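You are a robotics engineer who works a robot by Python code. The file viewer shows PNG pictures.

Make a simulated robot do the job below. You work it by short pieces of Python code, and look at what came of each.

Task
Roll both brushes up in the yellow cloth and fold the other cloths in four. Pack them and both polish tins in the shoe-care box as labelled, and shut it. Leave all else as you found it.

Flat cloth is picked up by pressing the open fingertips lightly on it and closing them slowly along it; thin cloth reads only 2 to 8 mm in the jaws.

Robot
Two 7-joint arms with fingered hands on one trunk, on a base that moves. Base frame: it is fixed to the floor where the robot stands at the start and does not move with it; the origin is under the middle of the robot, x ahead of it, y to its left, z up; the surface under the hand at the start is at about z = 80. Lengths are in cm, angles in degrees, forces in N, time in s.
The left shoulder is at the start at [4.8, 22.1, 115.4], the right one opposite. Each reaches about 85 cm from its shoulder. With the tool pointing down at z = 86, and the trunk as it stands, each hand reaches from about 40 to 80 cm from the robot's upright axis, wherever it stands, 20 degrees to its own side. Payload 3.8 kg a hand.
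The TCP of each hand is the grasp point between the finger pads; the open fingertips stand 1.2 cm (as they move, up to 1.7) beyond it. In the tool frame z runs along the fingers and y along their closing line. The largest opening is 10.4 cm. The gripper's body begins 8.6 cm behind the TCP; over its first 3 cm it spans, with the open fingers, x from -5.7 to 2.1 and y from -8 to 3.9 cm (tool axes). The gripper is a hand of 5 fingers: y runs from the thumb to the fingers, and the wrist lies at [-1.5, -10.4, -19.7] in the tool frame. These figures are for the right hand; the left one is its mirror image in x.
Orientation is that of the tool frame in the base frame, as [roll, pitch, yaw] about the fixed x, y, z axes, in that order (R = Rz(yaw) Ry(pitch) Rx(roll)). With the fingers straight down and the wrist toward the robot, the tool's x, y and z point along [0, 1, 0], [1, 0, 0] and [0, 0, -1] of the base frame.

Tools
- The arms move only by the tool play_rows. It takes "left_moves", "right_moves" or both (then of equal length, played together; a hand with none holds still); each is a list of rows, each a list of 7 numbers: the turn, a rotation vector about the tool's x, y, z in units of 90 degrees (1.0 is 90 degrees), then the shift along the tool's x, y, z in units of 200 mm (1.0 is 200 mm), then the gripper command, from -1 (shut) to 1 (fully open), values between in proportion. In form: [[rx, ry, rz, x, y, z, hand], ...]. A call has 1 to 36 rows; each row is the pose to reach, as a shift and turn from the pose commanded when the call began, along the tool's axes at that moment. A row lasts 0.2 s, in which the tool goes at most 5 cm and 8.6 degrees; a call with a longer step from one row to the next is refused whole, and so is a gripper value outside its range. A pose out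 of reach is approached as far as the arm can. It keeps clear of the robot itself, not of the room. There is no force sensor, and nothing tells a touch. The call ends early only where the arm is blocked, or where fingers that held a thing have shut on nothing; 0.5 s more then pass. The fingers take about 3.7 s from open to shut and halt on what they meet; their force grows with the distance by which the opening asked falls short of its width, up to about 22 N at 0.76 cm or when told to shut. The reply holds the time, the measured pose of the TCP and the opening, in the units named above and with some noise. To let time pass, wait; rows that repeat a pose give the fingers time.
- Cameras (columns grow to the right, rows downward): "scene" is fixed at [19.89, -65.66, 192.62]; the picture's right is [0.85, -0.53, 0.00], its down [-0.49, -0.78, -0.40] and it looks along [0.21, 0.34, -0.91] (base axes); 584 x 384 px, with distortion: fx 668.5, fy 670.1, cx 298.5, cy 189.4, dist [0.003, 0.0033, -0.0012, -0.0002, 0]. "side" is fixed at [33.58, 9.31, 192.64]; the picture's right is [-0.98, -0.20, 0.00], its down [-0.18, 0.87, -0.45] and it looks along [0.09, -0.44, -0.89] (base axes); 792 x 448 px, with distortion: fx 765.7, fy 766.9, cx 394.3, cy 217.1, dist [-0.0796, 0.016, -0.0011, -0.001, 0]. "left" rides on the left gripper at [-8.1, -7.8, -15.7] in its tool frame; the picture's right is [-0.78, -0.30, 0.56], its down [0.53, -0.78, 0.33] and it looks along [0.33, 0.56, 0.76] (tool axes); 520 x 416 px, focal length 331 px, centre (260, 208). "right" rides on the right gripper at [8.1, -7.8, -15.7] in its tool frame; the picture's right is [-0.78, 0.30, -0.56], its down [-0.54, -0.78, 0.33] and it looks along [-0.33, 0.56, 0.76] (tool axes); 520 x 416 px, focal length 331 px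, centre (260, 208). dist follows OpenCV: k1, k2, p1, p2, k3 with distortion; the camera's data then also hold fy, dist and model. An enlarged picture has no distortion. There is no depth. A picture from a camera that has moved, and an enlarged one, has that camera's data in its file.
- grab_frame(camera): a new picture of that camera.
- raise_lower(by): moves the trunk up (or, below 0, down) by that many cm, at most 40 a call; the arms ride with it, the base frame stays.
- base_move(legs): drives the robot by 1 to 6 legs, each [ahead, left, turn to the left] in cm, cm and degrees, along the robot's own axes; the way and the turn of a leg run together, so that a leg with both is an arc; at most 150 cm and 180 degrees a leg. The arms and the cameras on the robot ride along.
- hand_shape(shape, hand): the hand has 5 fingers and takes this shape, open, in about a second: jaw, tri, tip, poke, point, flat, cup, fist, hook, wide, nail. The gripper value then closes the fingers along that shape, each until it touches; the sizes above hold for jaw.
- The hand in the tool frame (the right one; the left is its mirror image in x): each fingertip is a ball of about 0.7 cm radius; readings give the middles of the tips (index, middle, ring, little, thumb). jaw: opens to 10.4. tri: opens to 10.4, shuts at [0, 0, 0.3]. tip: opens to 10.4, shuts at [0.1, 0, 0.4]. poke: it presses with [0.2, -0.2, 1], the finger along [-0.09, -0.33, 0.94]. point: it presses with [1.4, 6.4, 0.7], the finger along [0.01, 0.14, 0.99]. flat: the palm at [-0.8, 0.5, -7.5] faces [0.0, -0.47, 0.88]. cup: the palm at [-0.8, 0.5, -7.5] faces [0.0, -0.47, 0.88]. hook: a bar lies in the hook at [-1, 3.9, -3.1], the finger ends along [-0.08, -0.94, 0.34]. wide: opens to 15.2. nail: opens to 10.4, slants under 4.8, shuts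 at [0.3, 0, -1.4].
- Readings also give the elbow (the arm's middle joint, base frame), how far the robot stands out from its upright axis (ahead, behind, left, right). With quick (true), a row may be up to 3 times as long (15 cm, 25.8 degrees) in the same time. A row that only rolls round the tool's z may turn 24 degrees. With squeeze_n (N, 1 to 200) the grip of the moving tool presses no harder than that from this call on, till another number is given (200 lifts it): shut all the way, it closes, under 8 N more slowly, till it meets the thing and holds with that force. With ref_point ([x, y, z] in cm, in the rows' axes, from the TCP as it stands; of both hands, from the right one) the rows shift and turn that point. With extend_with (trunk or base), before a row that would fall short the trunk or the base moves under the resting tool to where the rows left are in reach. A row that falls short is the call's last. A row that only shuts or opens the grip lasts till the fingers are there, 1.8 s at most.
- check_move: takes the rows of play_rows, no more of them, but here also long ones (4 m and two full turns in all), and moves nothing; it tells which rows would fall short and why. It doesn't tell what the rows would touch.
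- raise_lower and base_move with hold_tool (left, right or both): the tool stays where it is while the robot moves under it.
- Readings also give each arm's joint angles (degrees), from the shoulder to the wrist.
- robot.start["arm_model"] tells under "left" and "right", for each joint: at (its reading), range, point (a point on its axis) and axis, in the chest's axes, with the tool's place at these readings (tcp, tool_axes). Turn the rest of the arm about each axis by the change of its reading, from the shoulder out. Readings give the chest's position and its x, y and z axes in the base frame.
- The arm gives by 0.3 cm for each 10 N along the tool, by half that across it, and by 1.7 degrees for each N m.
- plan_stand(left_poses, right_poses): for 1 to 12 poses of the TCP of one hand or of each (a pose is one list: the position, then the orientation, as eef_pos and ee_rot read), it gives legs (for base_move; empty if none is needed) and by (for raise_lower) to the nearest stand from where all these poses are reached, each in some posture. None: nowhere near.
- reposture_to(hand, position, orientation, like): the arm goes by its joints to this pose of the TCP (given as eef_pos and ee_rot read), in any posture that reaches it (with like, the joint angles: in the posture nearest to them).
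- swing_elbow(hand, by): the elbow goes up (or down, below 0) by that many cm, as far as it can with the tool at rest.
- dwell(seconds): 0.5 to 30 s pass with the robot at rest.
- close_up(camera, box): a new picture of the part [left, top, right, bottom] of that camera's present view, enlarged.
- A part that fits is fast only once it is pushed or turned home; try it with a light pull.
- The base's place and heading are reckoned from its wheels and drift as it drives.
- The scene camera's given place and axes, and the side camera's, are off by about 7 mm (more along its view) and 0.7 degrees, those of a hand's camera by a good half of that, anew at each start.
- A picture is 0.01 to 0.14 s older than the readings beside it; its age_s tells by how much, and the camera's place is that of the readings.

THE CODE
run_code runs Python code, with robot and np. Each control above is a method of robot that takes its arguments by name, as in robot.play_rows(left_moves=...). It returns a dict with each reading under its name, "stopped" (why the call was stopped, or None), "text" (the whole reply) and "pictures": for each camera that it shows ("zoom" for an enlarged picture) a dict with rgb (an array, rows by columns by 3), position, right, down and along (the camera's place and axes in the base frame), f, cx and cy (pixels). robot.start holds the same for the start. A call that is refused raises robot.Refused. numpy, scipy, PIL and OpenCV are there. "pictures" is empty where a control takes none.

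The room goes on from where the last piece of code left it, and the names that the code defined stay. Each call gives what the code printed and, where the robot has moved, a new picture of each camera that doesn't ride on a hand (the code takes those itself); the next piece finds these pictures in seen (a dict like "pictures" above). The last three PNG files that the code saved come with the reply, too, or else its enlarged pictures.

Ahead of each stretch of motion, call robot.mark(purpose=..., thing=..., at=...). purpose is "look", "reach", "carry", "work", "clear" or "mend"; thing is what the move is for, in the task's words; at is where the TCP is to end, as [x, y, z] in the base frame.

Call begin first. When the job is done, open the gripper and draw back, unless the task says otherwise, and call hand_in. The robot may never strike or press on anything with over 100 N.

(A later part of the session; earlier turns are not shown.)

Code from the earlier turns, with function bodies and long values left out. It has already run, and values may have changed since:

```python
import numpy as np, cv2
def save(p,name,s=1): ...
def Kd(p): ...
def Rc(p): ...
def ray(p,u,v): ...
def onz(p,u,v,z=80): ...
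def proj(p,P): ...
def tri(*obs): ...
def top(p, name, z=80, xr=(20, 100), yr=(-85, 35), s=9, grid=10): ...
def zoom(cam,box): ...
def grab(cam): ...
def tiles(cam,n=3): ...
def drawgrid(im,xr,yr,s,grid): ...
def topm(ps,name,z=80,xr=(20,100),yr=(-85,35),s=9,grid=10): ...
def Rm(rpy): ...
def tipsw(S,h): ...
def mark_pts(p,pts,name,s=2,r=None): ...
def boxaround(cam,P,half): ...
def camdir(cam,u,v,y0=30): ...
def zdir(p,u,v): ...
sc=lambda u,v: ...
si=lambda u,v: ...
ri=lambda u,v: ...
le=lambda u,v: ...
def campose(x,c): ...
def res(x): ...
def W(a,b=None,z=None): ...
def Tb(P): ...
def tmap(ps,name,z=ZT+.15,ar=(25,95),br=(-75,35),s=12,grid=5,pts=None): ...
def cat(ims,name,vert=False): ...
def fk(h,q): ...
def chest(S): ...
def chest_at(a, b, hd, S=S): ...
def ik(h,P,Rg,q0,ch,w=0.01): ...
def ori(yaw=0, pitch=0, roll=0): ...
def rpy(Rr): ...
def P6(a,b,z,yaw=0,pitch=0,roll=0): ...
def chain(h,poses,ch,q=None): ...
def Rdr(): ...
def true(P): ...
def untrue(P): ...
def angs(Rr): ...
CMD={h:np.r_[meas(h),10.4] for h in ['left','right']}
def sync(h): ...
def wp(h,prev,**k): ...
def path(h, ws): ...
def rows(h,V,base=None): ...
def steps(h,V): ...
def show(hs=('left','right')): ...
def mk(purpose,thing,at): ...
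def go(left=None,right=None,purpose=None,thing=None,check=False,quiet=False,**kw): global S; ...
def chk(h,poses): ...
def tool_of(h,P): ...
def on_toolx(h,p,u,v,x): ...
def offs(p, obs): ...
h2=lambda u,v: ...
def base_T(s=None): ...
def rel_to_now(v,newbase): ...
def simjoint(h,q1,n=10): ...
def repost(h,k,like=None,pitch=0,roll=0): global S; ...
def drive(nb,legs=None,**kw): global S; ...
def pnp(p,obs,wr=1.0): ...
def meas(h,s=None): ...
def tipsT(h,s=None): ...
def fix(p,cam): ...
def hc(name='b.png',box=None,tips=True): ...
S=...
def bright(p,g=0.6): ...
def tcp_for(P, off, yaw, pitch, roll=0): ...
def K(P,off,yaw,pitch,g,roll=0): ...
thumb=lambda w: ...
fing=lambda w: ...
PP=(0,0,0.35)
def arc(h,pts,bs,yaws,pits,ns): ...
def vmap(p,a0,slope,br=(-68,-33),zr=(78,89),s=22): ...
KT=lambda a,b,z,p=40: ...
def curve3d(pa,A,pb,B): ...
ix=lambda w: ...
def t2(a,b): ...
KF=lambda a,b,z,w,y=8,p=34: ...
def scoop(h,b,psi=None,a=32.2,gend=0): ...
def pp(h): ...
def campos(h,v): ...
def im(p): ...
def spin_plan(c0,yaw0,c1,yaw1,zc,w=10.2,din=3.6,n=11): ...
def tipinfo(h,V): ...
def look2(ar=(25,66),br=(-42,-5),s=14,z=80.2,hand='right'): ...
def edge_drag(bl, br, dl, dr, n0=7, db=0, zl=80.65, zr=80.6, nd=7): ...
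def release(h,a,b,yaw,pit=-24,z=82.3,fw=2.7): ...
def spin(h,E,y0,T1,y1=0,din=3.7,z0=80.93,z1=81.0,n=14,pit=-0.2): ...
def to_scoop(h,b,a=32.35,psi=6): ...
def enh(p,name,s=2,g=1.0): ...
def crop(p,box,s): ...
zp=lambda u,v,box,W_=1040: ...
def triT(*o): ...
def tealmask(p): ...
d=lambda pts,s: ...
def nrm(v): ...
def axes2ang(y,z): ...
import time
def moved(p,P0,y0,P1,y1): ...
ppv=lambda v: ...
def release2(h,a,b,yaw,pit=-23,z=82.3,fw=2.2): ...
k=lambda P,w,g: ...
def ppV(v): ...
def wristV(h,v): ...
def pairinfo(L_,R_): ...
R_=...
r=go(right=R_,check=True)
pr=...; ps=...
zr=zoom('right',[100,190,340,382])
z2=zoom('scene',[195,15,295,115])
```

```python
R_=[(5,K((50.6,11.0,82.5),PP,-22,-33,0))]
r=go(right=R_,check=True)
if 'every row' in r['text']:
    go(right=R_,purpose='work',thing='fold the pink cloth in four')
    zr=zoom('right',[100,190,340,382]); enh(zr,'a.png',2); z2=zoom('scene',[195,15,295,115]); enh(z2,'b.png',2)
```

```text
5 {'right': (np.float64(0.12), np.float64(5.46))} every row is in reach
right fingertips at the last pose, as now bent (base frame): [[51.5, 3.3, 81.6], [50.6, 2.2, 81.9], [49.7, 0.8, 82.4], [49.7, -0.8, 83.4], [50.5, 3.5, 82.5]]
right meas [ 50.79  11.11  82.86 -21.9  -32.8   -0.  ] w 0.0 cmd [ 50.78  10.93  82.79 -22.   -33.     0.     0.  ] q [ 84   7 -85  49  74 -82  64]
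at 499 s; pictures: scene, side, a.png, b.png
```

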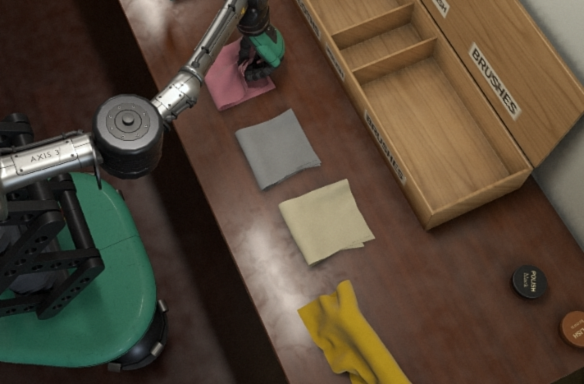

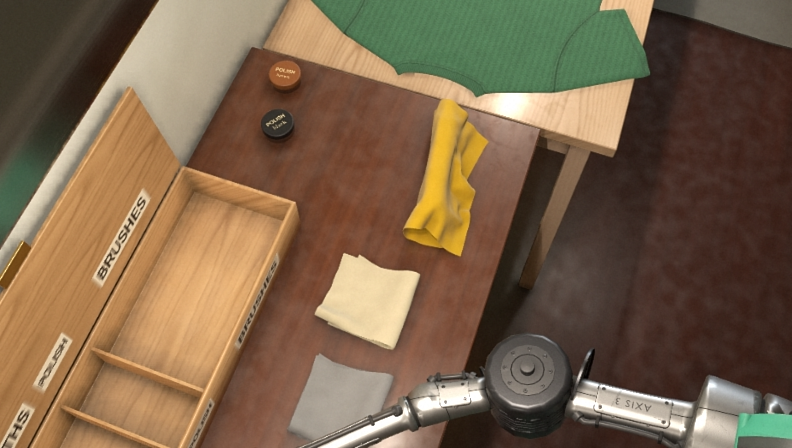

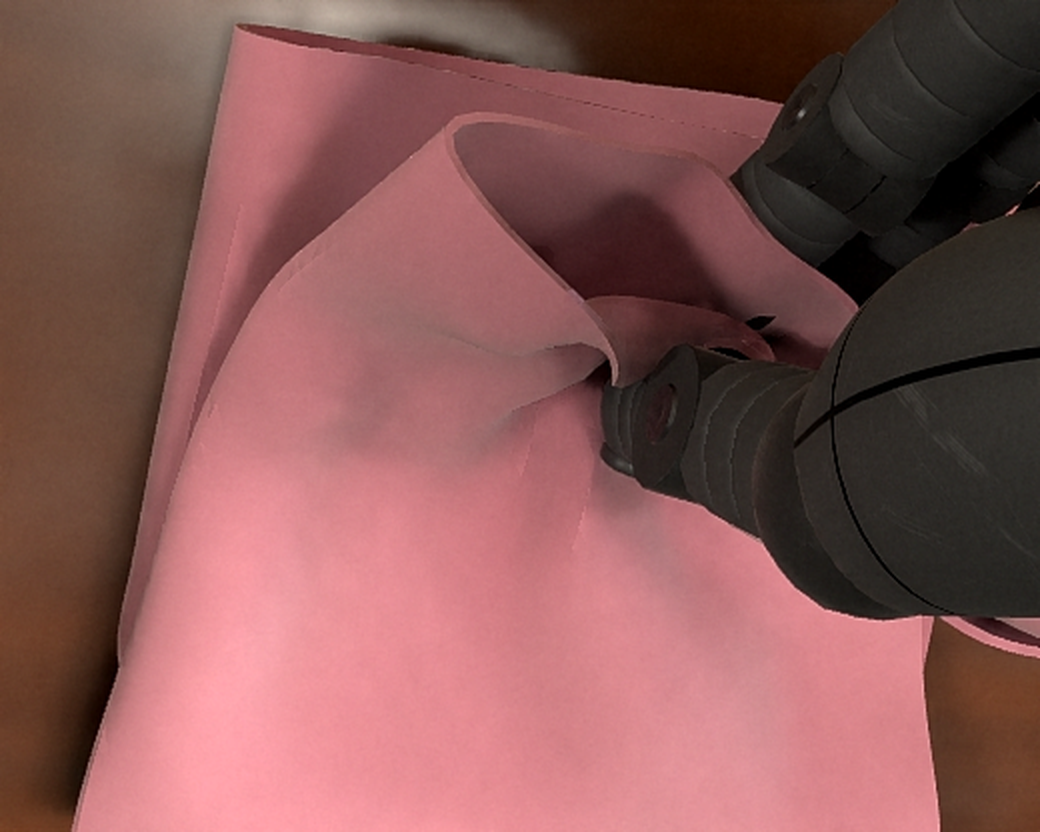

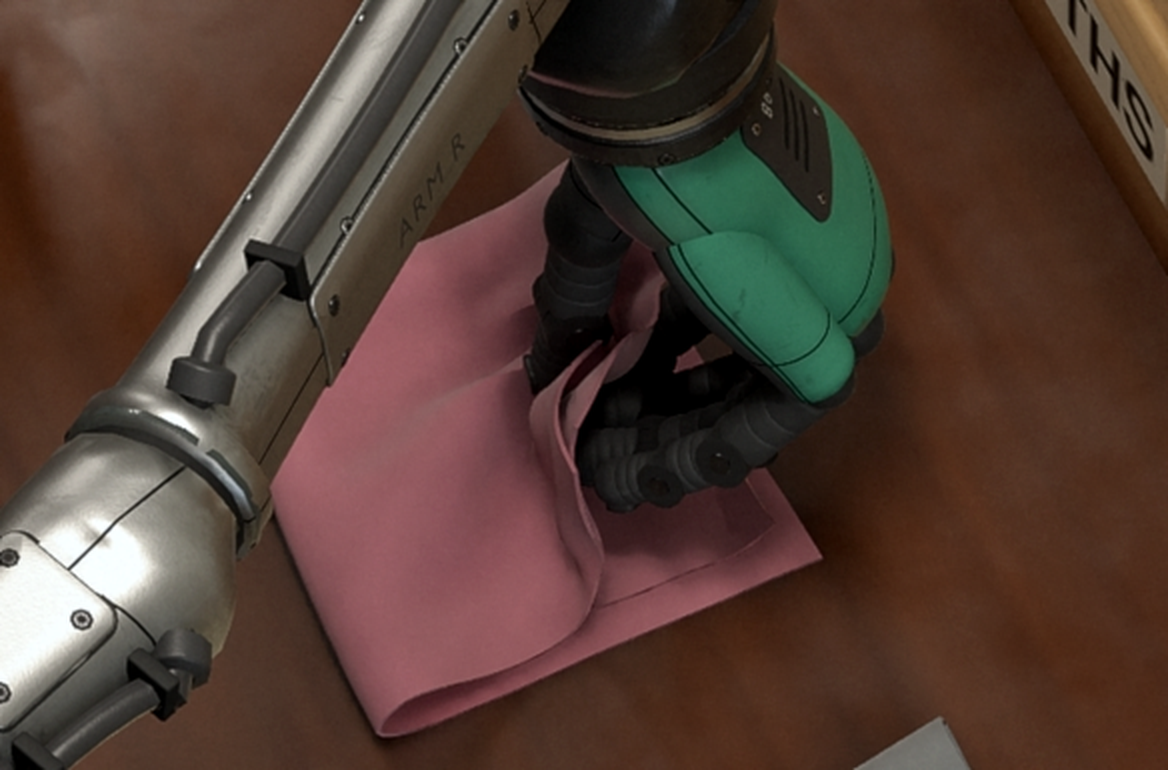

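```python
R_=[(3,K((50.6,11.1,82.5),PP,-6,-32,0)),(3,K((50.1,10.9,82.9),thumb(1.5),-2,-24,1.5)),(4,K((52.7,10.2,82.5),thumb(2.1),0,-11,2.1)),(3,K((53,10.2,86),thumb(3.5),2,-2,3.5)),(5,dict(a=51,b=10.5,z=90,yaw=8,pitch=20,g=6))]
r=go(right=R_,check=True)
if 'every row' in r['text']:
    go(right=R_,purpose='clear',thing='pink cloth, folded in four')
    pr=grab('right'); ps=zoom('scene',[150,0,330,118])
    enh(ps,'b.png',1.8); enh(pr,'c.png',1.6); cat([tmap([p],None,80.6,(33,63),(-5,30),16) for p in (ps,pr)],'a.png')
```

```text
18 {'right': (np.float64(1.64), np.float64(6.93))} every row is in reach
right fingertips at the last pose, as now bent (base frame): [[52.1, 3.0, 89.4], [51.8, 1.6, 89.4], [51.3, 0.0, 89.6], [51.0, -1.4, 90.8], [50.8, 2.7, 89.1]]
right meas [50.99 10.73 90.    8.04 20.   -0.11] w 5.91 cmd [51.  10.5 90.   8.  20.   0.   6. ] q [ 87  33 -96 105  20 -65  84]
at 503 s; pictures: scene, side, b.png, c.png, a.png
```

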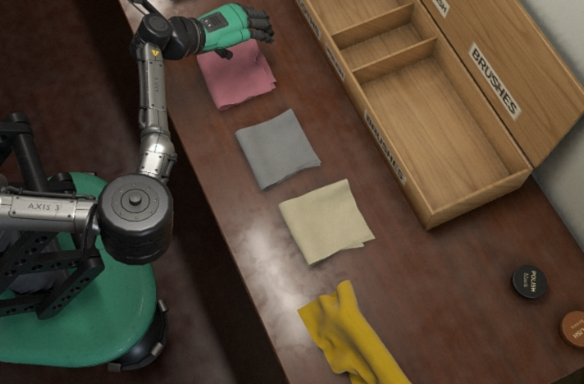

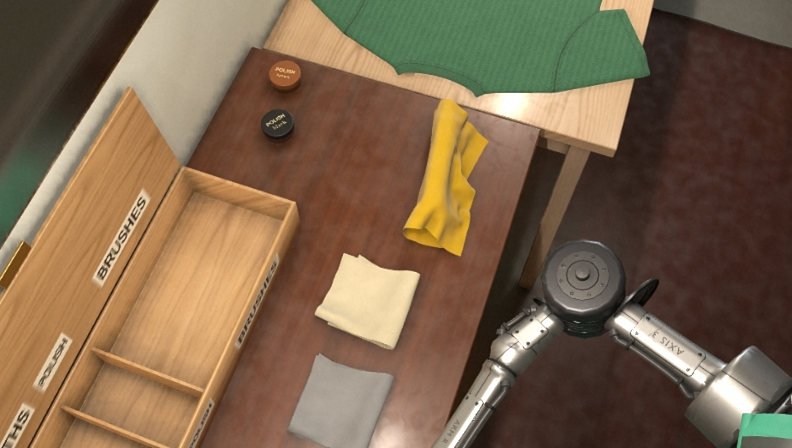

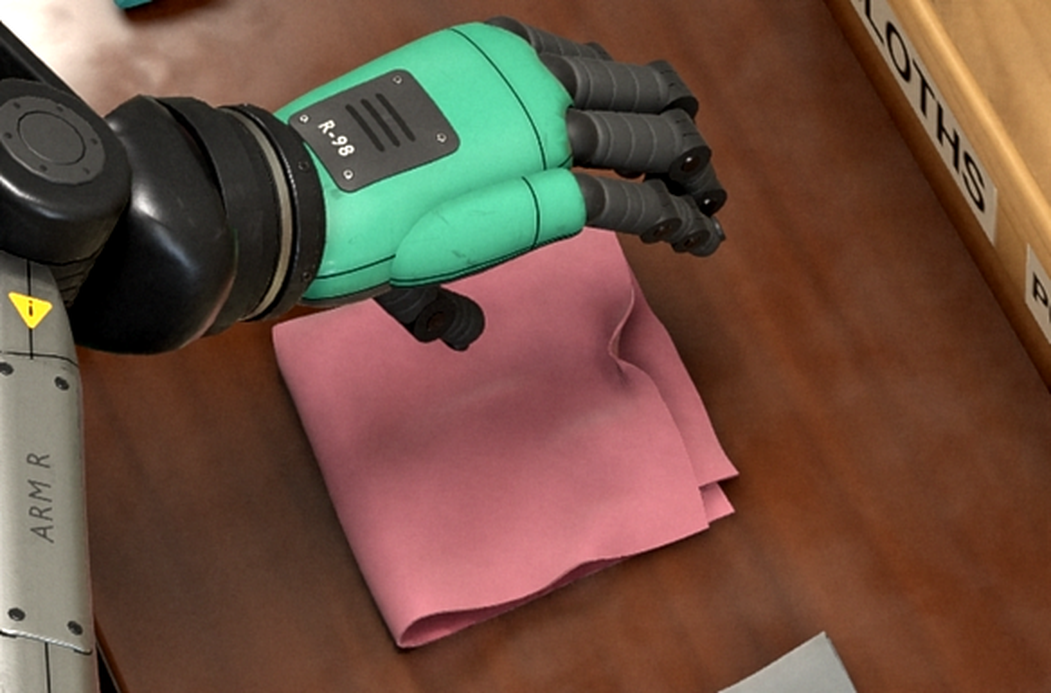

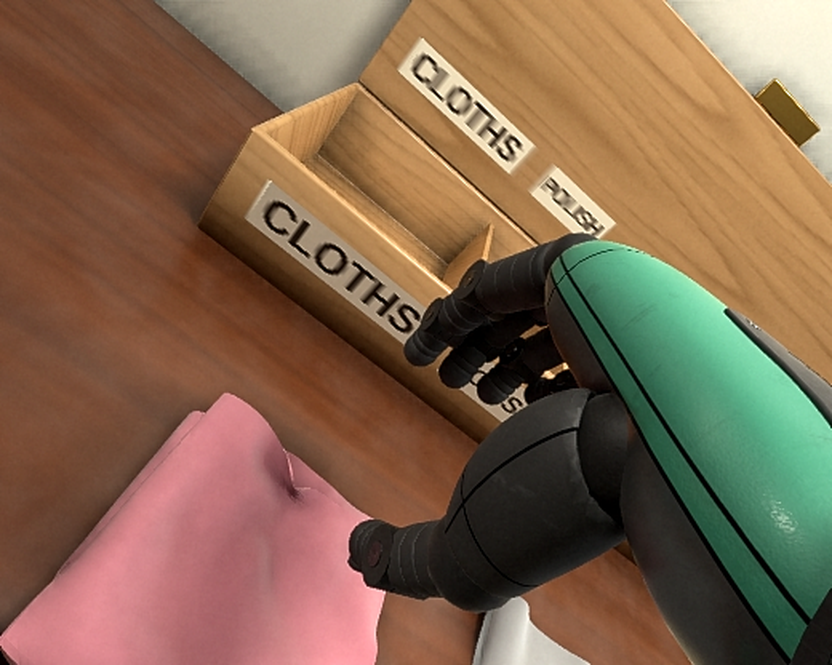

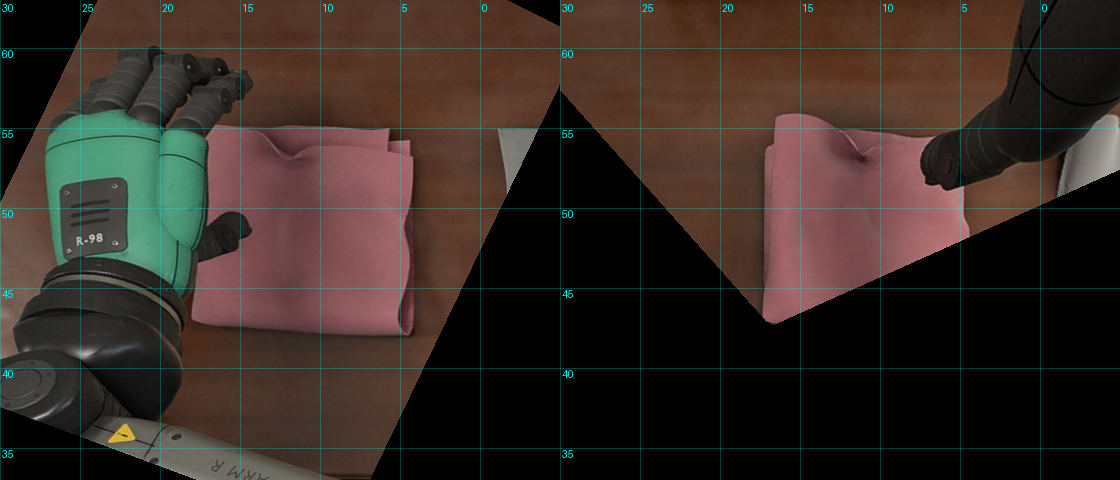

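```python
for uv in [(252,130),(360,83),(491,226)]:
    print(Tb(onz(pr,*d([uv],1.6)[0],87.8)).round(1))
print(Tb(onz(pr,*d([(199,226)],1.6)[0],80)).round(1))
pl=grab('left'); ps=grab('scene')
cat([tmap([p],None,87.8,(60,92),(-10,32),12) for p in (pl,pr,ps)],'a.png')
```

```text
[65.3 24.1 87.8]
[85.2 23.6 87.8]
[80.7  7.6 87.8]
[65.8 24.  80. ]
at 503 s; pictures: a.png
```

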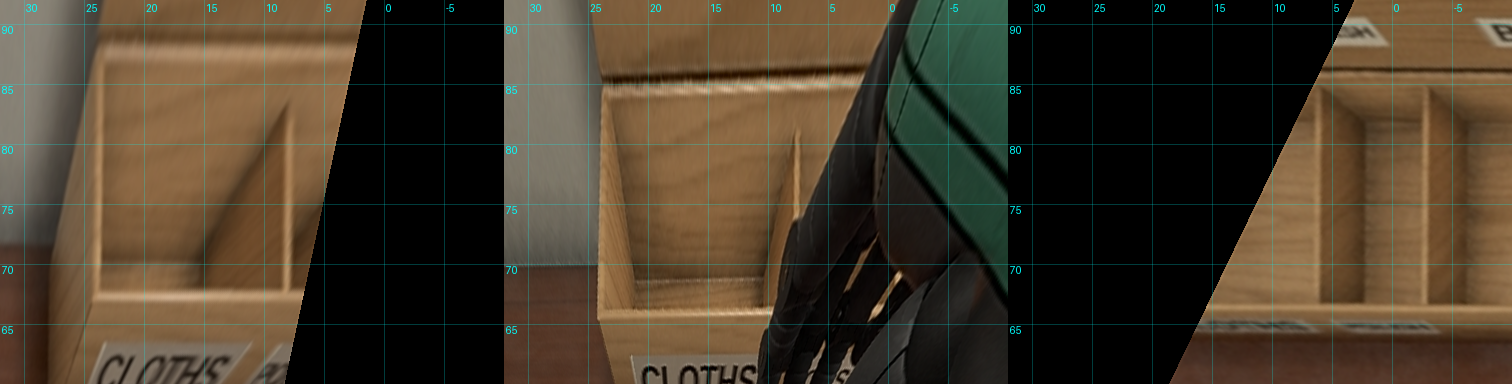

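```python
def test(h,base,poses,q=None):
    print('base',base); return chain(h,poses,chest_at(*base,S=S),q)
for base in [(-3,24,0),(-1,20,0)]:
    test('right',base,[(46,10,84,12,39,0),(36,4,79,12,40,0),(32.8,-2,81.5,15,40,0),(32,-2,78,15,40,0),(33,-25,81.5,0,40,0),(60,8,100,8,35,0),(81.5,15,93,3,35,0),(77,15,88,3,20,0),(73.5,15,84.5,3,5,0)])
for base in [(-1,20,0),(0,11,0)]:
    test('left',base,[(46,40,84,-12,39,0),(32.8,40,81.5,-15,40,0),(32,40,78,-15,40,0),(60,25,100,-8,35,0),(81.5,15,93,-3,35,0),(77,15,88,-3,20,0),(73.5,15,84.5,-3,5,0)])
```

```text
base (-3, 24, 0)
r (46, 10, 84, 12, 39, 0) [  72.   63. -108.  126.  -34.  -58.  109.] 0.04 [ 16. -23. 108.]
r (36, 4, 79, 12, 40, 0) [  62.   76. -118.  130.  -61.  -62.  123.] 0.02 [  9. -26. 108.]
r (32.8, -2, 81.5, 15, 40, 0) [  60.   94. -118.  134.  -77.  -50.  136.] 0.02 [  1. -28. 114.]
r (32, -2, 78, 15, 40, 0) [  58.   88. -120.  128.  -79.  -56.  138.] 0.01 [  3. -27. 112.]
r (33, -25, 81.5, 0, 40, 0) [  57.  108. -111.  113.  -90.  -48.  171.] 0.16 [ -4. -27. 119.]
r (60, 8, 100, 8, 35, 0) [ 110.   56. -113.  113.   12.  -46.   93.] 0.1 [ 20. -21. 118.]
r (81.5, 15, 93, 3, 35, 0) [  90.    2. -110.   24.   28.  -18.   83.] 0.25 [ 31.   3. 111.]
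r (77, 15, 88, 3, 20, 0) [  90.    7. -105.   34.   53.  -28.   56.] 0.05 [ 31.   1. 111.]
r (73.5, 15, 84.5, 3, 5, 0) [ 87.   3. -95.  25.  70. -40.  31.] 0.08 [ 31.   3. 110.]
base (-1, 20, 0)
r (46, 10, 84, 12, 39, 0) [  72.   56. -110.  128.  -33.  -67.  107.] 0.04 [ 20. -25. 106.]
r (36, 4, 79, 12, 40, 0) [  62.   68. -122.  133.  -58.  -71.  118.] 0.02 [ 14. -29. 106.]
r (32.8, -2, 81.5, 15, 40, 0) [  61.   89. -123.  138.  -73.  -58.  127.] 0.02 [  5. -32. 112.]
r (32, -2, 78, 15, 40, 0) [  58.   83. -125.  132.  -76.  -63.  130.] 0.01 [  7. -31. 110.]
r (33, -25, 81.5, 0, 40, 0) [  56.  109. -114.  120.  -87.  -51.  163.] 0.03 [ -2. -31. 119.]
r (60, 8, 100, 8, 35, 0) [ 104.   53. -106.  117.   12.  -54.   92.] 0.09 [ 24. -24. 117.]
r (81.5, 15, 93, 3, 35, 0) [  90.    4. -104.   35.   19.  -27.   87.] 0.12 [ 33.  -1. 111.]
r (77, 15, 88, 3, 20, 0) [  90.    7. -102.   42.   43.  -35.   65.] 0.03 [ 33.  -3. 111.]
r (73.5, 15, 84.5, 3, 5, 0) [ 87.   4. -95.  36.  60. -44.  44.] 0.04 [ 33.  -2. 110.]
base (-1, 20, 0)
l (46, 40, 84, -12, 39, 0) [ 57.  77. -94. 129. -43. -48. 113.] 0.09 [ 11.  70. 109.]
l (32.8, 40, 81.5, -15, 40, 0) [  44.   87. -106.  139.  -71.  -59.  124.] 0.02 [  6.  71. 111.]
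l (32, 40, 78, -15, 40, 0) [  42.   81. -108.  132.  -75.  -62.  127.] 0.01 [  7.  70. 109.]
l (60, 25, 100, -8, 35, 0) [ 85.  42. -85. 113.  10. -64.  81.] 0.06 [ 27.  59. 111.]
l (81.5, 15, 93, -3, 35, 0) [ 85. -15. -87.  13.   9. -25.  78.] 1.63 [ 31.  31. 110.]
l (77, 15, 88, -3, 20, 0) [ 83. -17. -76.  12.  27. -32.  52.] 0.66 [ 30.  31. 109.]
l (73.5, 15, 84.5, -3, 5, 0) [ 83. -17. -68.  11.  37. -43.  37.] 1.33 [ 30.  31. 110.]
base (0, 11, 0)
l (46, 40, 84, -12, 39, 0) [  66.   91. -105.  126.  -58.  -37.  132.] 0.14 [  7.  62. 113.]
l (32.8, 40, 81.5, -15, 40, 0) [  55.  102. -116.  133.  -88.  -51.  146.] 0.02 [  2.  62. 117.]
l (32, 40, 78, -15, 40, 0) [  53.   95. -119.  127.  -89.  -56.  146.] 0.01 [  4.  62. 114.]
l (60, 25, 100, -8, 35, 0) [ 102.   58. -104.  120.   12.  -52.   89.] 0.08 [ 23.  56. 116.]
l (81.5, 15, 93, -3, 35, 0) [  90.    7. -102.   41.   16.  -31.   87.] 0.09 [ 34.  33. 111.]
l (77, 15, 88, -3, 20, 0) [  90.   10. -101.   48.   39.  -37.   68.] 0.03 [ 34.  35. 111.]
l (73.5, 15, 84.5, -3, 5, 0) [ 87.   7. -95.  42.  57. -46.  48.] 0.03 [ 34.  33. 110.]
at 503 s; pictures: none, as the robot has not moved
```

```python
def spine_drag(h,spine,b0,b1,edge,psi,n0=8,din=3.8):
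    dz=0.22 if h=='left' else 0; a0=spine+din; a1=edge+1.2; w=10.2
    bb=lambda a:b0+(b1-b0)*(a0-a)/(a0-a1)
    ws=[(n0,K((a0,b0,83.4),fing(w),psi,-3,w)),(3,K((a0,b0,80.68+dz),fing(w),psi,-4,w)),(1,K((a0-0.15,b0,80.65+dz),fing(w),psi,-4,w)),
        (max(3,int(round((a0-edge-9.3)/1.1))),K((edge+9.3,bb(edge+9.3),80.65+dz),fing(w),psi,-2,w)),(7,K((edge+4.3,bb(edge+4.3),80.75+dz/2),fing(w),psi,39,w)),(4,K((a1,b1,80.75+dz/2),fing(w),psi,40,w))]
    return ws
R_=spine_drag('right',42.0,11.2,11.2,33.3,8); L_=spine_drag('left',43.3,39.7,39.7,33.5,-6,n0=7)
print(tipinfo('right',path('right',R_))); print(tipinfo('left',path('left',L_)))
r=go(left=L_,right=R_,check=True)
```

```text
[[46.3, 88.0, 53.8, 90.3], [44.5, 87.6, 52.6, 89.6], [42.3, 87.1, 51.2, 88.7], [40.0, 86.5, 49.7, 87.7], [37.8, 86.0, 48.2, 86.6], [36.0, 85.4, 47.0, 85.4], [34.7, 84.8, 46.1, 84.4], [34.2, 84.1, 45.8, 83.4], [34.2, 83.2, 45.8, 82.3], [34.2, 82.1, 45.8, 81.2], [34.3, 81.6, 45.8, 80.7], [34.1, 81.6, 45.6, 80.6], [33.4, 81.5, 44.9, 80.6], [32.1, 81.4, 43.7, 80.6], [31.0, 81.2, 42.6, 80.6], [30.3, 80.6, 41.9, 80.7], [29.8, 79.4, 41.3, 80.7], [29.5, 77.9, 40.7, 80.8], [29.3, 76.3, 40.0, 80.8], [29.2, 74.9, 39.2, 80.8], [29.0, 73.9, 38.4, 80.8], [28.5, 73.5, 37.6, 80.8], [27.7, 73.4, 36.8, 80.8], [26.8, 73.4, 35.8, 80.8], [26.0, 73.3, 35.0, 80.8], [25.5, 73.3, 34.5, 80.8]]
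[[41.6, 90.4, 49.6, 93.2], [40.5, 89.5, 49.2, 91.8], [39.1, 88.4, 48.7, 90.1], [37.8, 87.2, 48.1, 88.2], [36.6, 86.1, 47.6, 86.4], [35.8, 85.1, 47.3, 84.7], [35.5, 84.1, 47.1, 83.4], [35.5, 83.1, 47.1, 82.3], [35.5, 82.3, 47.1, 81.3], [35.5, 81.8, 47.1, 80.9], [35.4, 81.8, 47.0, 80.9], [34.7, 81.8, 46.3, 80.8], [33.5, 81.7, 45.1, 80.9], [32.2, 81.6, 43.8, 80.9], [31.2, 81.4, 42.8, 80.9], [30.5, 80.8, 42.1, 80.9], [30.0, 79.6, 41.5, 80.9], [29.6, 78.1, 40.9, 80.9], [29.4, 76.5, 40.2, 81.0], [29.3, 75.0, 39.4, 80.9], [29.1, 74.0, 38.6, 80.9], [28.7, 73.6, 37.8, 80.9], [27.9, 73.5, 37.0, 80.9], [27.0, 73.5, 36.0, 80.9], [26.2, 73.5, 35.2, 80.9], [25.7, 73.4, 34.7, 80.9]]
26 {'left': (np.float64(1.78), np.float64(8.41)), 'right': (np.float64(2.03), np.float64(8.35))} every row is in reach
left fingertips at the last pose, as now bent (base frame): [[38.3, 33.4, 79.7], [38.7, 35.1, 79.7], [38.9, 36.8, 80.0], [38.5, 38.3, 81.1], [32.1, 35.5, 74.3]]
right fingertips at the last pose, as now bent (base frame): [[33.3, 6.1, 79.0], [33.4, 4.4, 79.0], [33.1, 2.7, 79.3], [32.5, 1.3, 80.4], [27.6, 5.4, 74.4]]
at 503 s; pictures: scene, side
```

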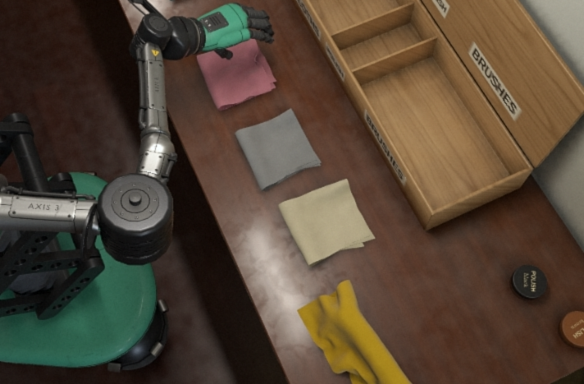

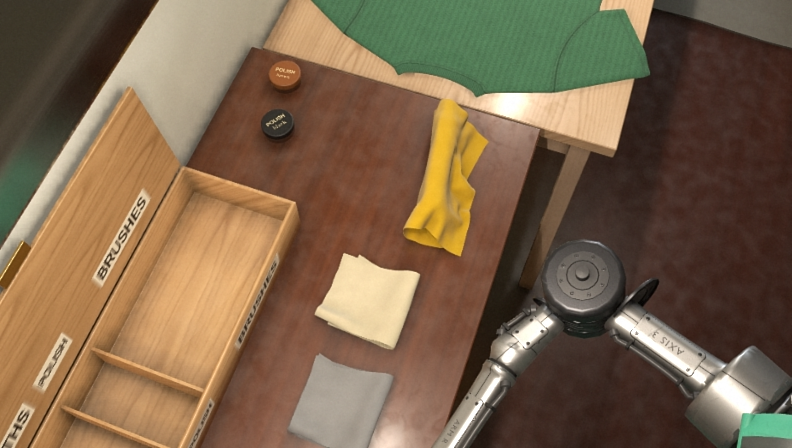

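```python
go(left=L_,right=R_,purpose='work',thing='slide the folded pink and teal cloths to the table edge')
pl=grab('left'); pr=grab('right'); ps=zoom('scene',[100,0,320,145])
hc('a.png'); tmap([ps],'b.png',80.8,(25,50),(-3,28),24)
```

```text
left meas [30.08 40.27 77.64 -5.88 40.2   0.13] w 9.45 cmd [30.   40.19 77.44 -6.   40.    0.   10.2 ] q [  50   84 -108  126  -67  -61  134]
right meas [29.83 10.62 77.48  8.37 40.2  -0.26] w 9.51 cmd [29.82 10.54 77.33  8.   40.    0.   10.2 ] q [  63   31 -123  120  -39  -96  112]
at 509 s; pictures: scene, side, a.png, b.png
```

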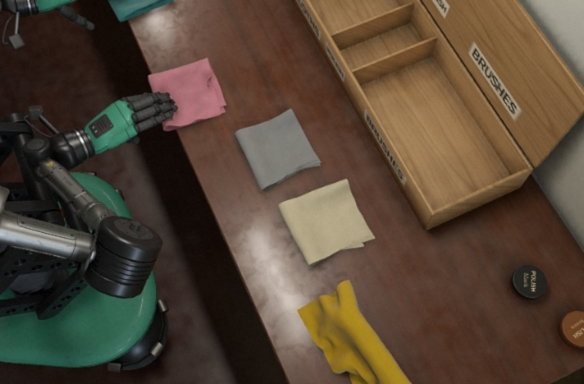

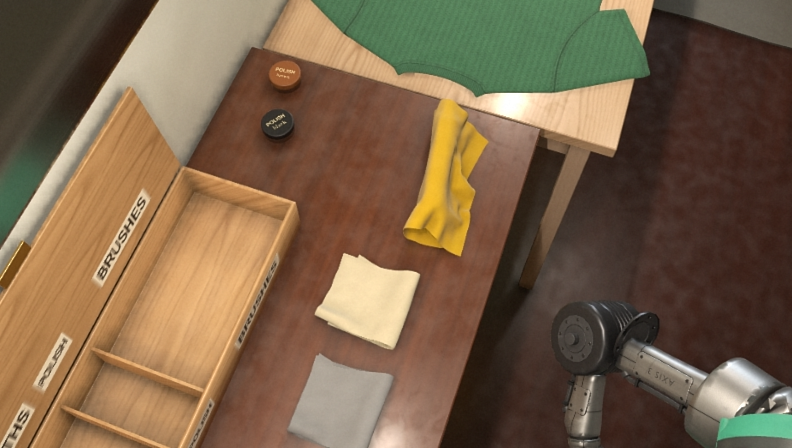

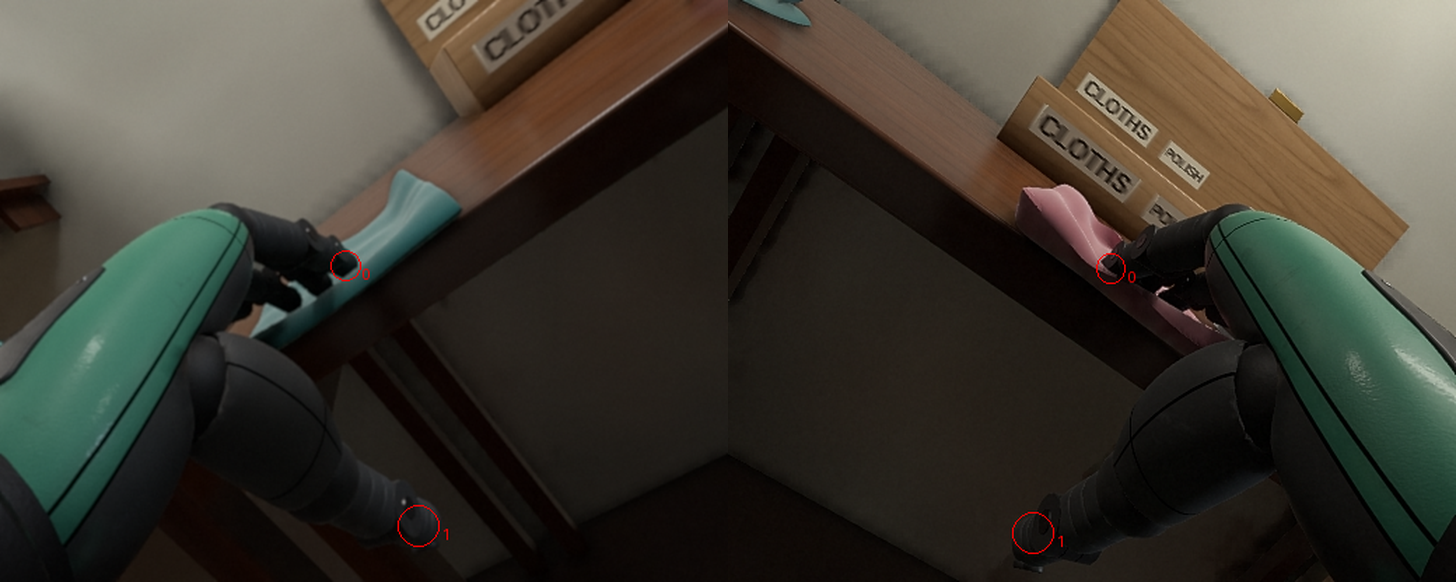

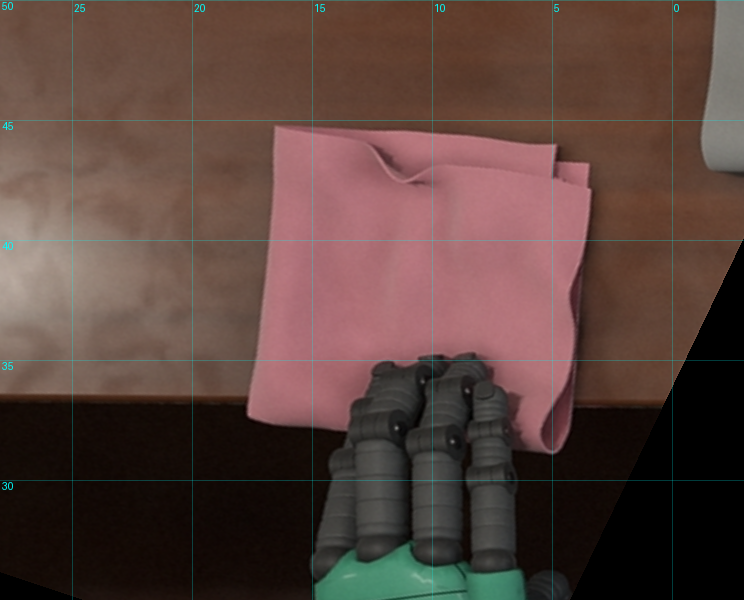

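```python
z2=zoom('scene',[90,0,190,66]); zl=zoom('left',[150,100,350,260]); zr=zoom('right',[0,0,100,80])
tmap([z2],'a.png',80.8,(27,48),(26,48),30); enh(zl,'b.png',2,0.7); enh(zoom('right',[180,110,380,270]),'c.png',2,0.7)
```

```text
at 512 s; pictures: a.png, b.png, c.png
```

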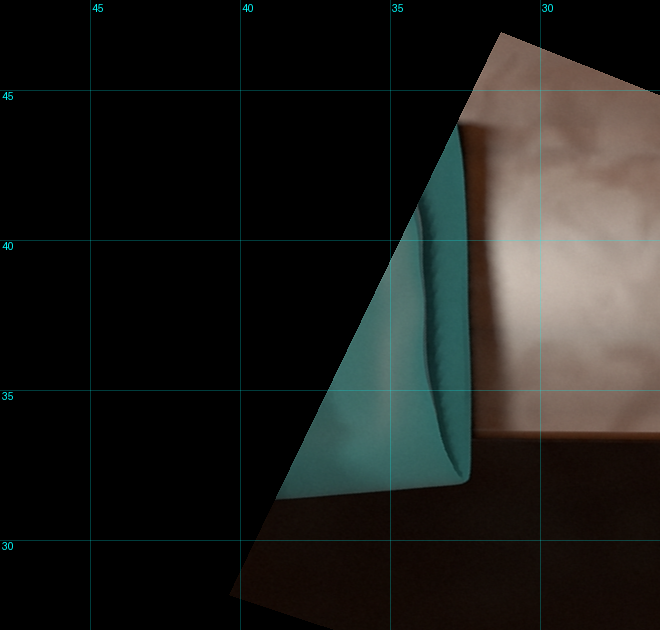

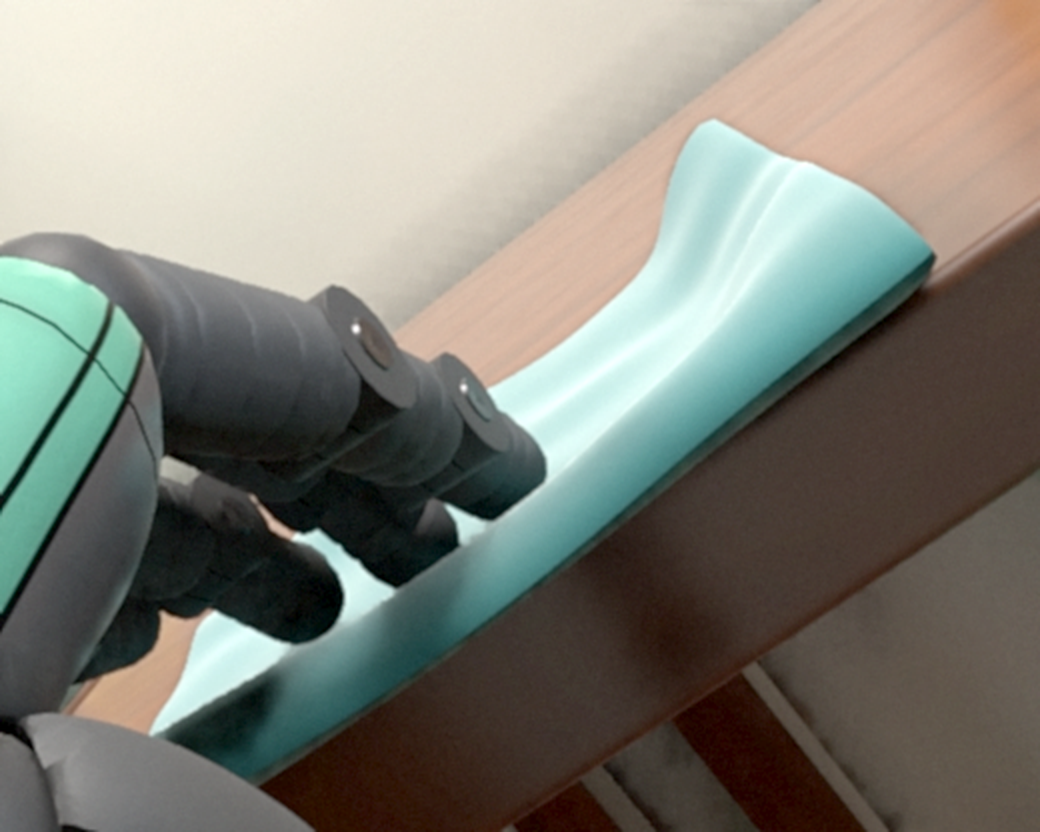

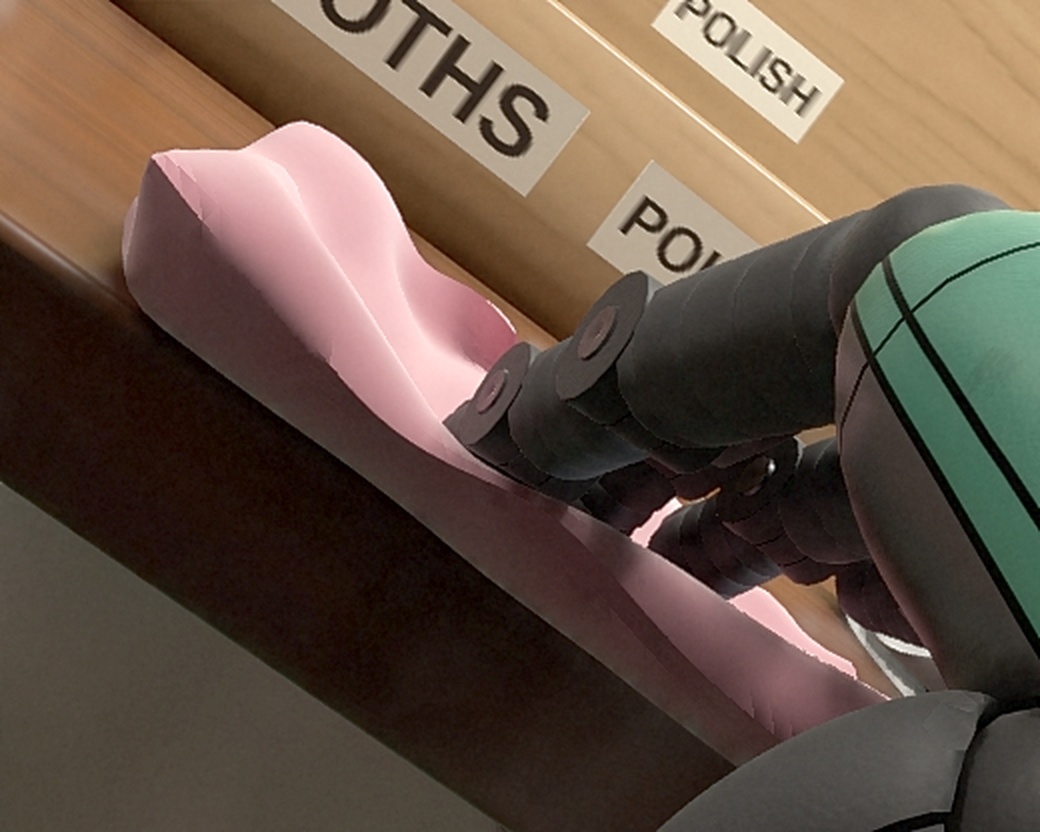

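```python
def scoop4(h,b,a,psi,more=0):
    dz=0.2 if h=='left' else 0; c=CMD[h]; F=c[:3]+Tb(ori(*c[3:6])@np.array(fing(10.2)))
    T=lambda aa,z,w,g=None:K((aa,b,z+dz),thumb(w),psi,40,w if g is None else g)
    return [(2,K((F[0]-more,F[1],F[2]),fing(10.2),psi,40,10.2)),(3,K((F[0]+0.8,F[1],83.1+dz),fing(10.2),psi,40,10.2)),(5,T(a-0.3,75.7,10.0)),(4,T(a,76.8,8.0)),(9,T(a,79.6,2.7)),(5,T(a,80.8,0.3,0)),(1,dict(g=0))]
R_=scoop4('right',10.8,32.3,8,0.9); L_=scoop4('left',38.7,32.5,-6,0.3)
print(tipinfo('right',path('right',R_)))
r=go(left=L_,right=R_,check=True)
if 'every row' in r['text']:
    go(left=L_,right=R_,purpose='reach',thing='folded pink and teal cloths',squeeze_n=15)
    hc('a.png',tips=False); enh(zoom('scene',[90,0,290,132]),'b.png',1.8)
```

```text
[[25.1, 73.3, 34.0, 80.8], [24.6, 73.3, 33.6, 80.8], [24.9, 73.9, 33.9, 81.4], [25.6, 75.1, 34.5, 82.5], [26.3, 75.7, 35.3, 83.1], [27.4, 75.7, 36.3, 83.1], [28.9, 75.7, 37.8, 83.1], [30.3, 75.7, 39.2, 83.1], [31.5, 75.7, 40.4, 83.0], [32.0, 75.7, 40.8, 83.0], [32.1, 75.8, 40.7, 83.0], [32.1, 76.1, 40.4, 82.9], [32.2, 76.5, 40.0, 82.9], [32.3, 76.8, 39.6, 82.8], [32.3, 77.1, 39.2, 82.8], [32.4, 77.4, 38.8, 82.7], [32.4, 77.7, 38.4, 82.6], [32.4, 78.0, 37.9, 82.6], [32.3, 78.4, 37.4, 82.5], [32.3, 78.7, 36.9, 82.4], [32.3, 79.0, 36.4, 82.4], [32.3, 79.3, 36.0, 82.3], [32.3, 79.6, 35.6, 82.2], [32.3, 79.9, 35.1, 82.1], [32.4, 80.3, 34.6, 82.0], [32.4, 80.6, 34.1, 81.9], [32.4, 80.8, 33.8, 81.8], [32.4, 80.9, 33.6, 81.8], [32.4, 80.9, 33.6, 81.8]]
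29 {'left': (np.float64(1.64), np.float64(0.0)), 'right': (np.float64(1.5), np.float64(0.0))} every row is in reach
left fingertips at the last pose, as now bent (base frame): [[42.0, 31.3, 84.8], [42.6, 32.9, 85.0], [42.8, 34.6, 85.4], [41.9, 36.4, 86.7], [33.7, 33.9, 77.8]]
right fingertips at the last pose, as now bent (base frame): [[37.7, 6.0, 84.4], [38.0, 4.4, 84.7], [37.8, 2.8, 85.0], [36.5, 1.2, 86.4], [28.9, 5.4, 77.3]]
left meas [33.06 38.83 81.83 -5.55 39.9  -0.39] w 0.0 cmd [33.02 38.65 81.83 -6.   40.    0.    0.  ] q [  53   87 -103  131  -58  -56  127]
right meas [32.83 10.99 81.66  8.17 40.   -0.26] w 0.0 cmd [32.81 10.87 81.63  8.   40.    0.    0.  ] q [  64   35 -114  125  -35  -91  106]
at 521 s; pictures: scene, side, a.png, b.png
```

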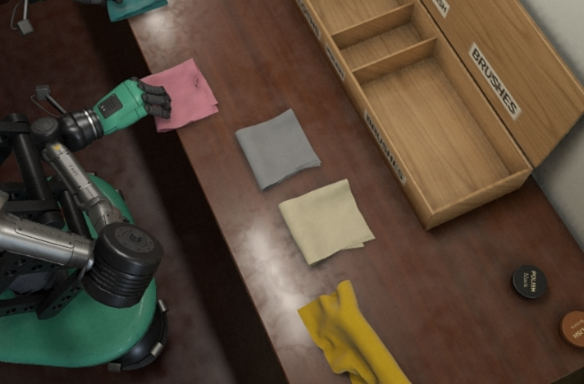

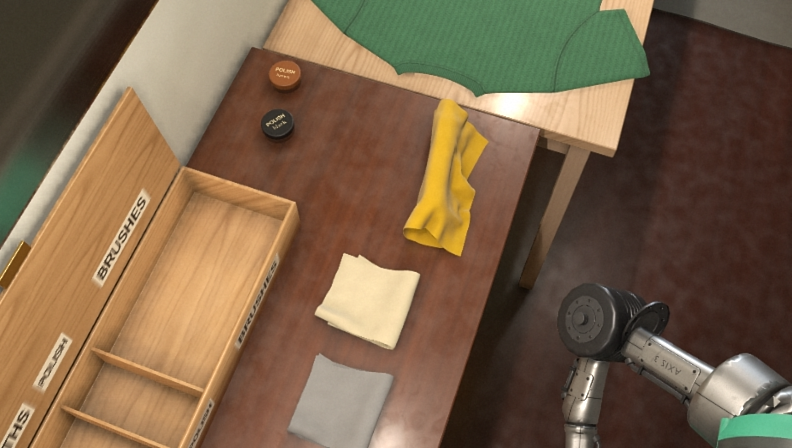

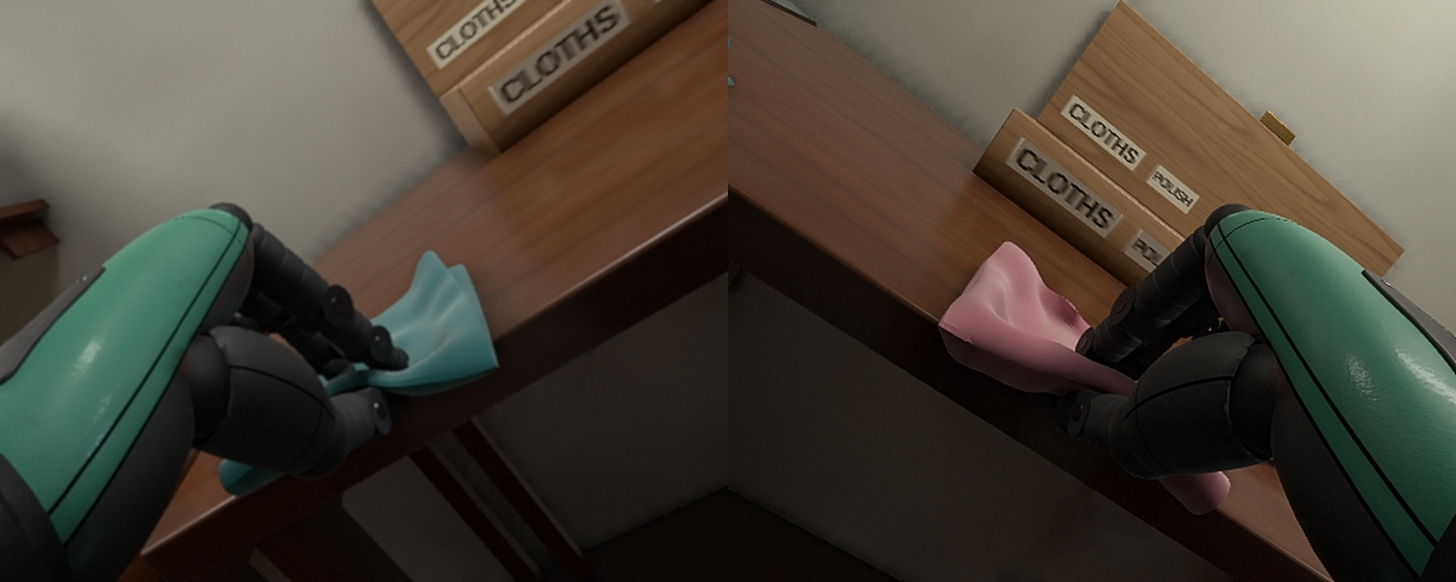

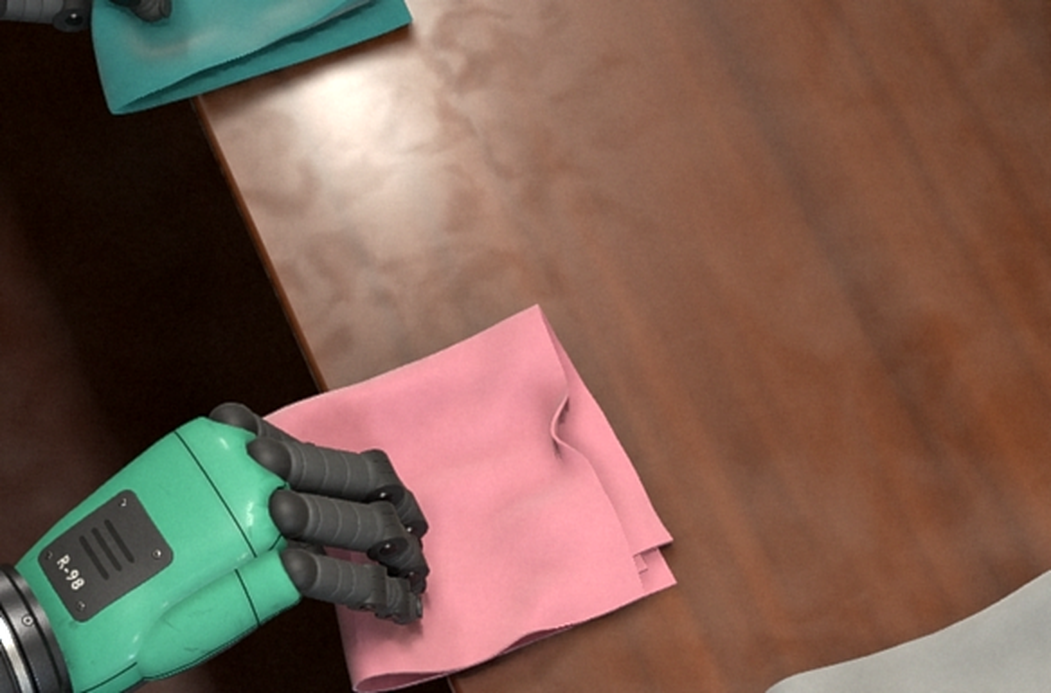

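```python
R_=[(5,K((34.2,10.9,86.5),PP,8,40,0)),(5,K((39,10.8,93.5),PP,8,38,0)),(6,K((50,10.2,100),PP,8,36,0))]
L_=[(5,K((34.4,38.6,86.7),PP,-6,40,0)),(5,K((39,38.4,93.5),PP,-6,38,0)),(6,K((48,37,100),PP,-6,36,0))]
r=go(left=L_,right=R_,check=True)
if 'every row' in r['text']:
    go(left=L_,right=R_,purpose='carry',thing='folded pink and teal cloths')
    time.sleep(0.7)
    hc('a.png',tips=False); enh(zoom('scene',[150,0,350,132]),'b.png',1.8)
```

```text
16 {'left': (np.float64(2.22), np.float64(0.53)), 'right': (np.float64(2.56), np.float64(0.53))} every row is in reach
left fingertips at the last pose, as now bent (base frame): [[52.2, 28.4, 99.8], [53.0, 30.6, 99.9], [53.1, 32.2, 100.0], [52.8, 33.8, 101.2], [51.4, 29.7, 99.1]]
right fingertips at the last pose, as now bent (base frame): [[50.7, 3.2, 99.7], [50.7, 1.5, 99.7], [50.1, 0.0, 99.9], [49.5, -1.6, 100.9], [49.4, 2.5, 98.9]]
left meas [ 47.82  37.16 100.27  -5.98  36.    -0.37] w 0.0 cmd [ 47.8   37.02 100.28  -6.    36.     0.     0.  ] q [ 79  81 -81 128  12 -42  79]
right meas [ 49.83  10.34 100.32   7.93  36.     0.12] w 0.0 cmd [ 49.8   10.17 100.28   8.    36.     0.     0.  ] q [ 86  39 -89 118   7 -72  85]
at 526 s; pictures: scene, side, a.png, b.png
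```

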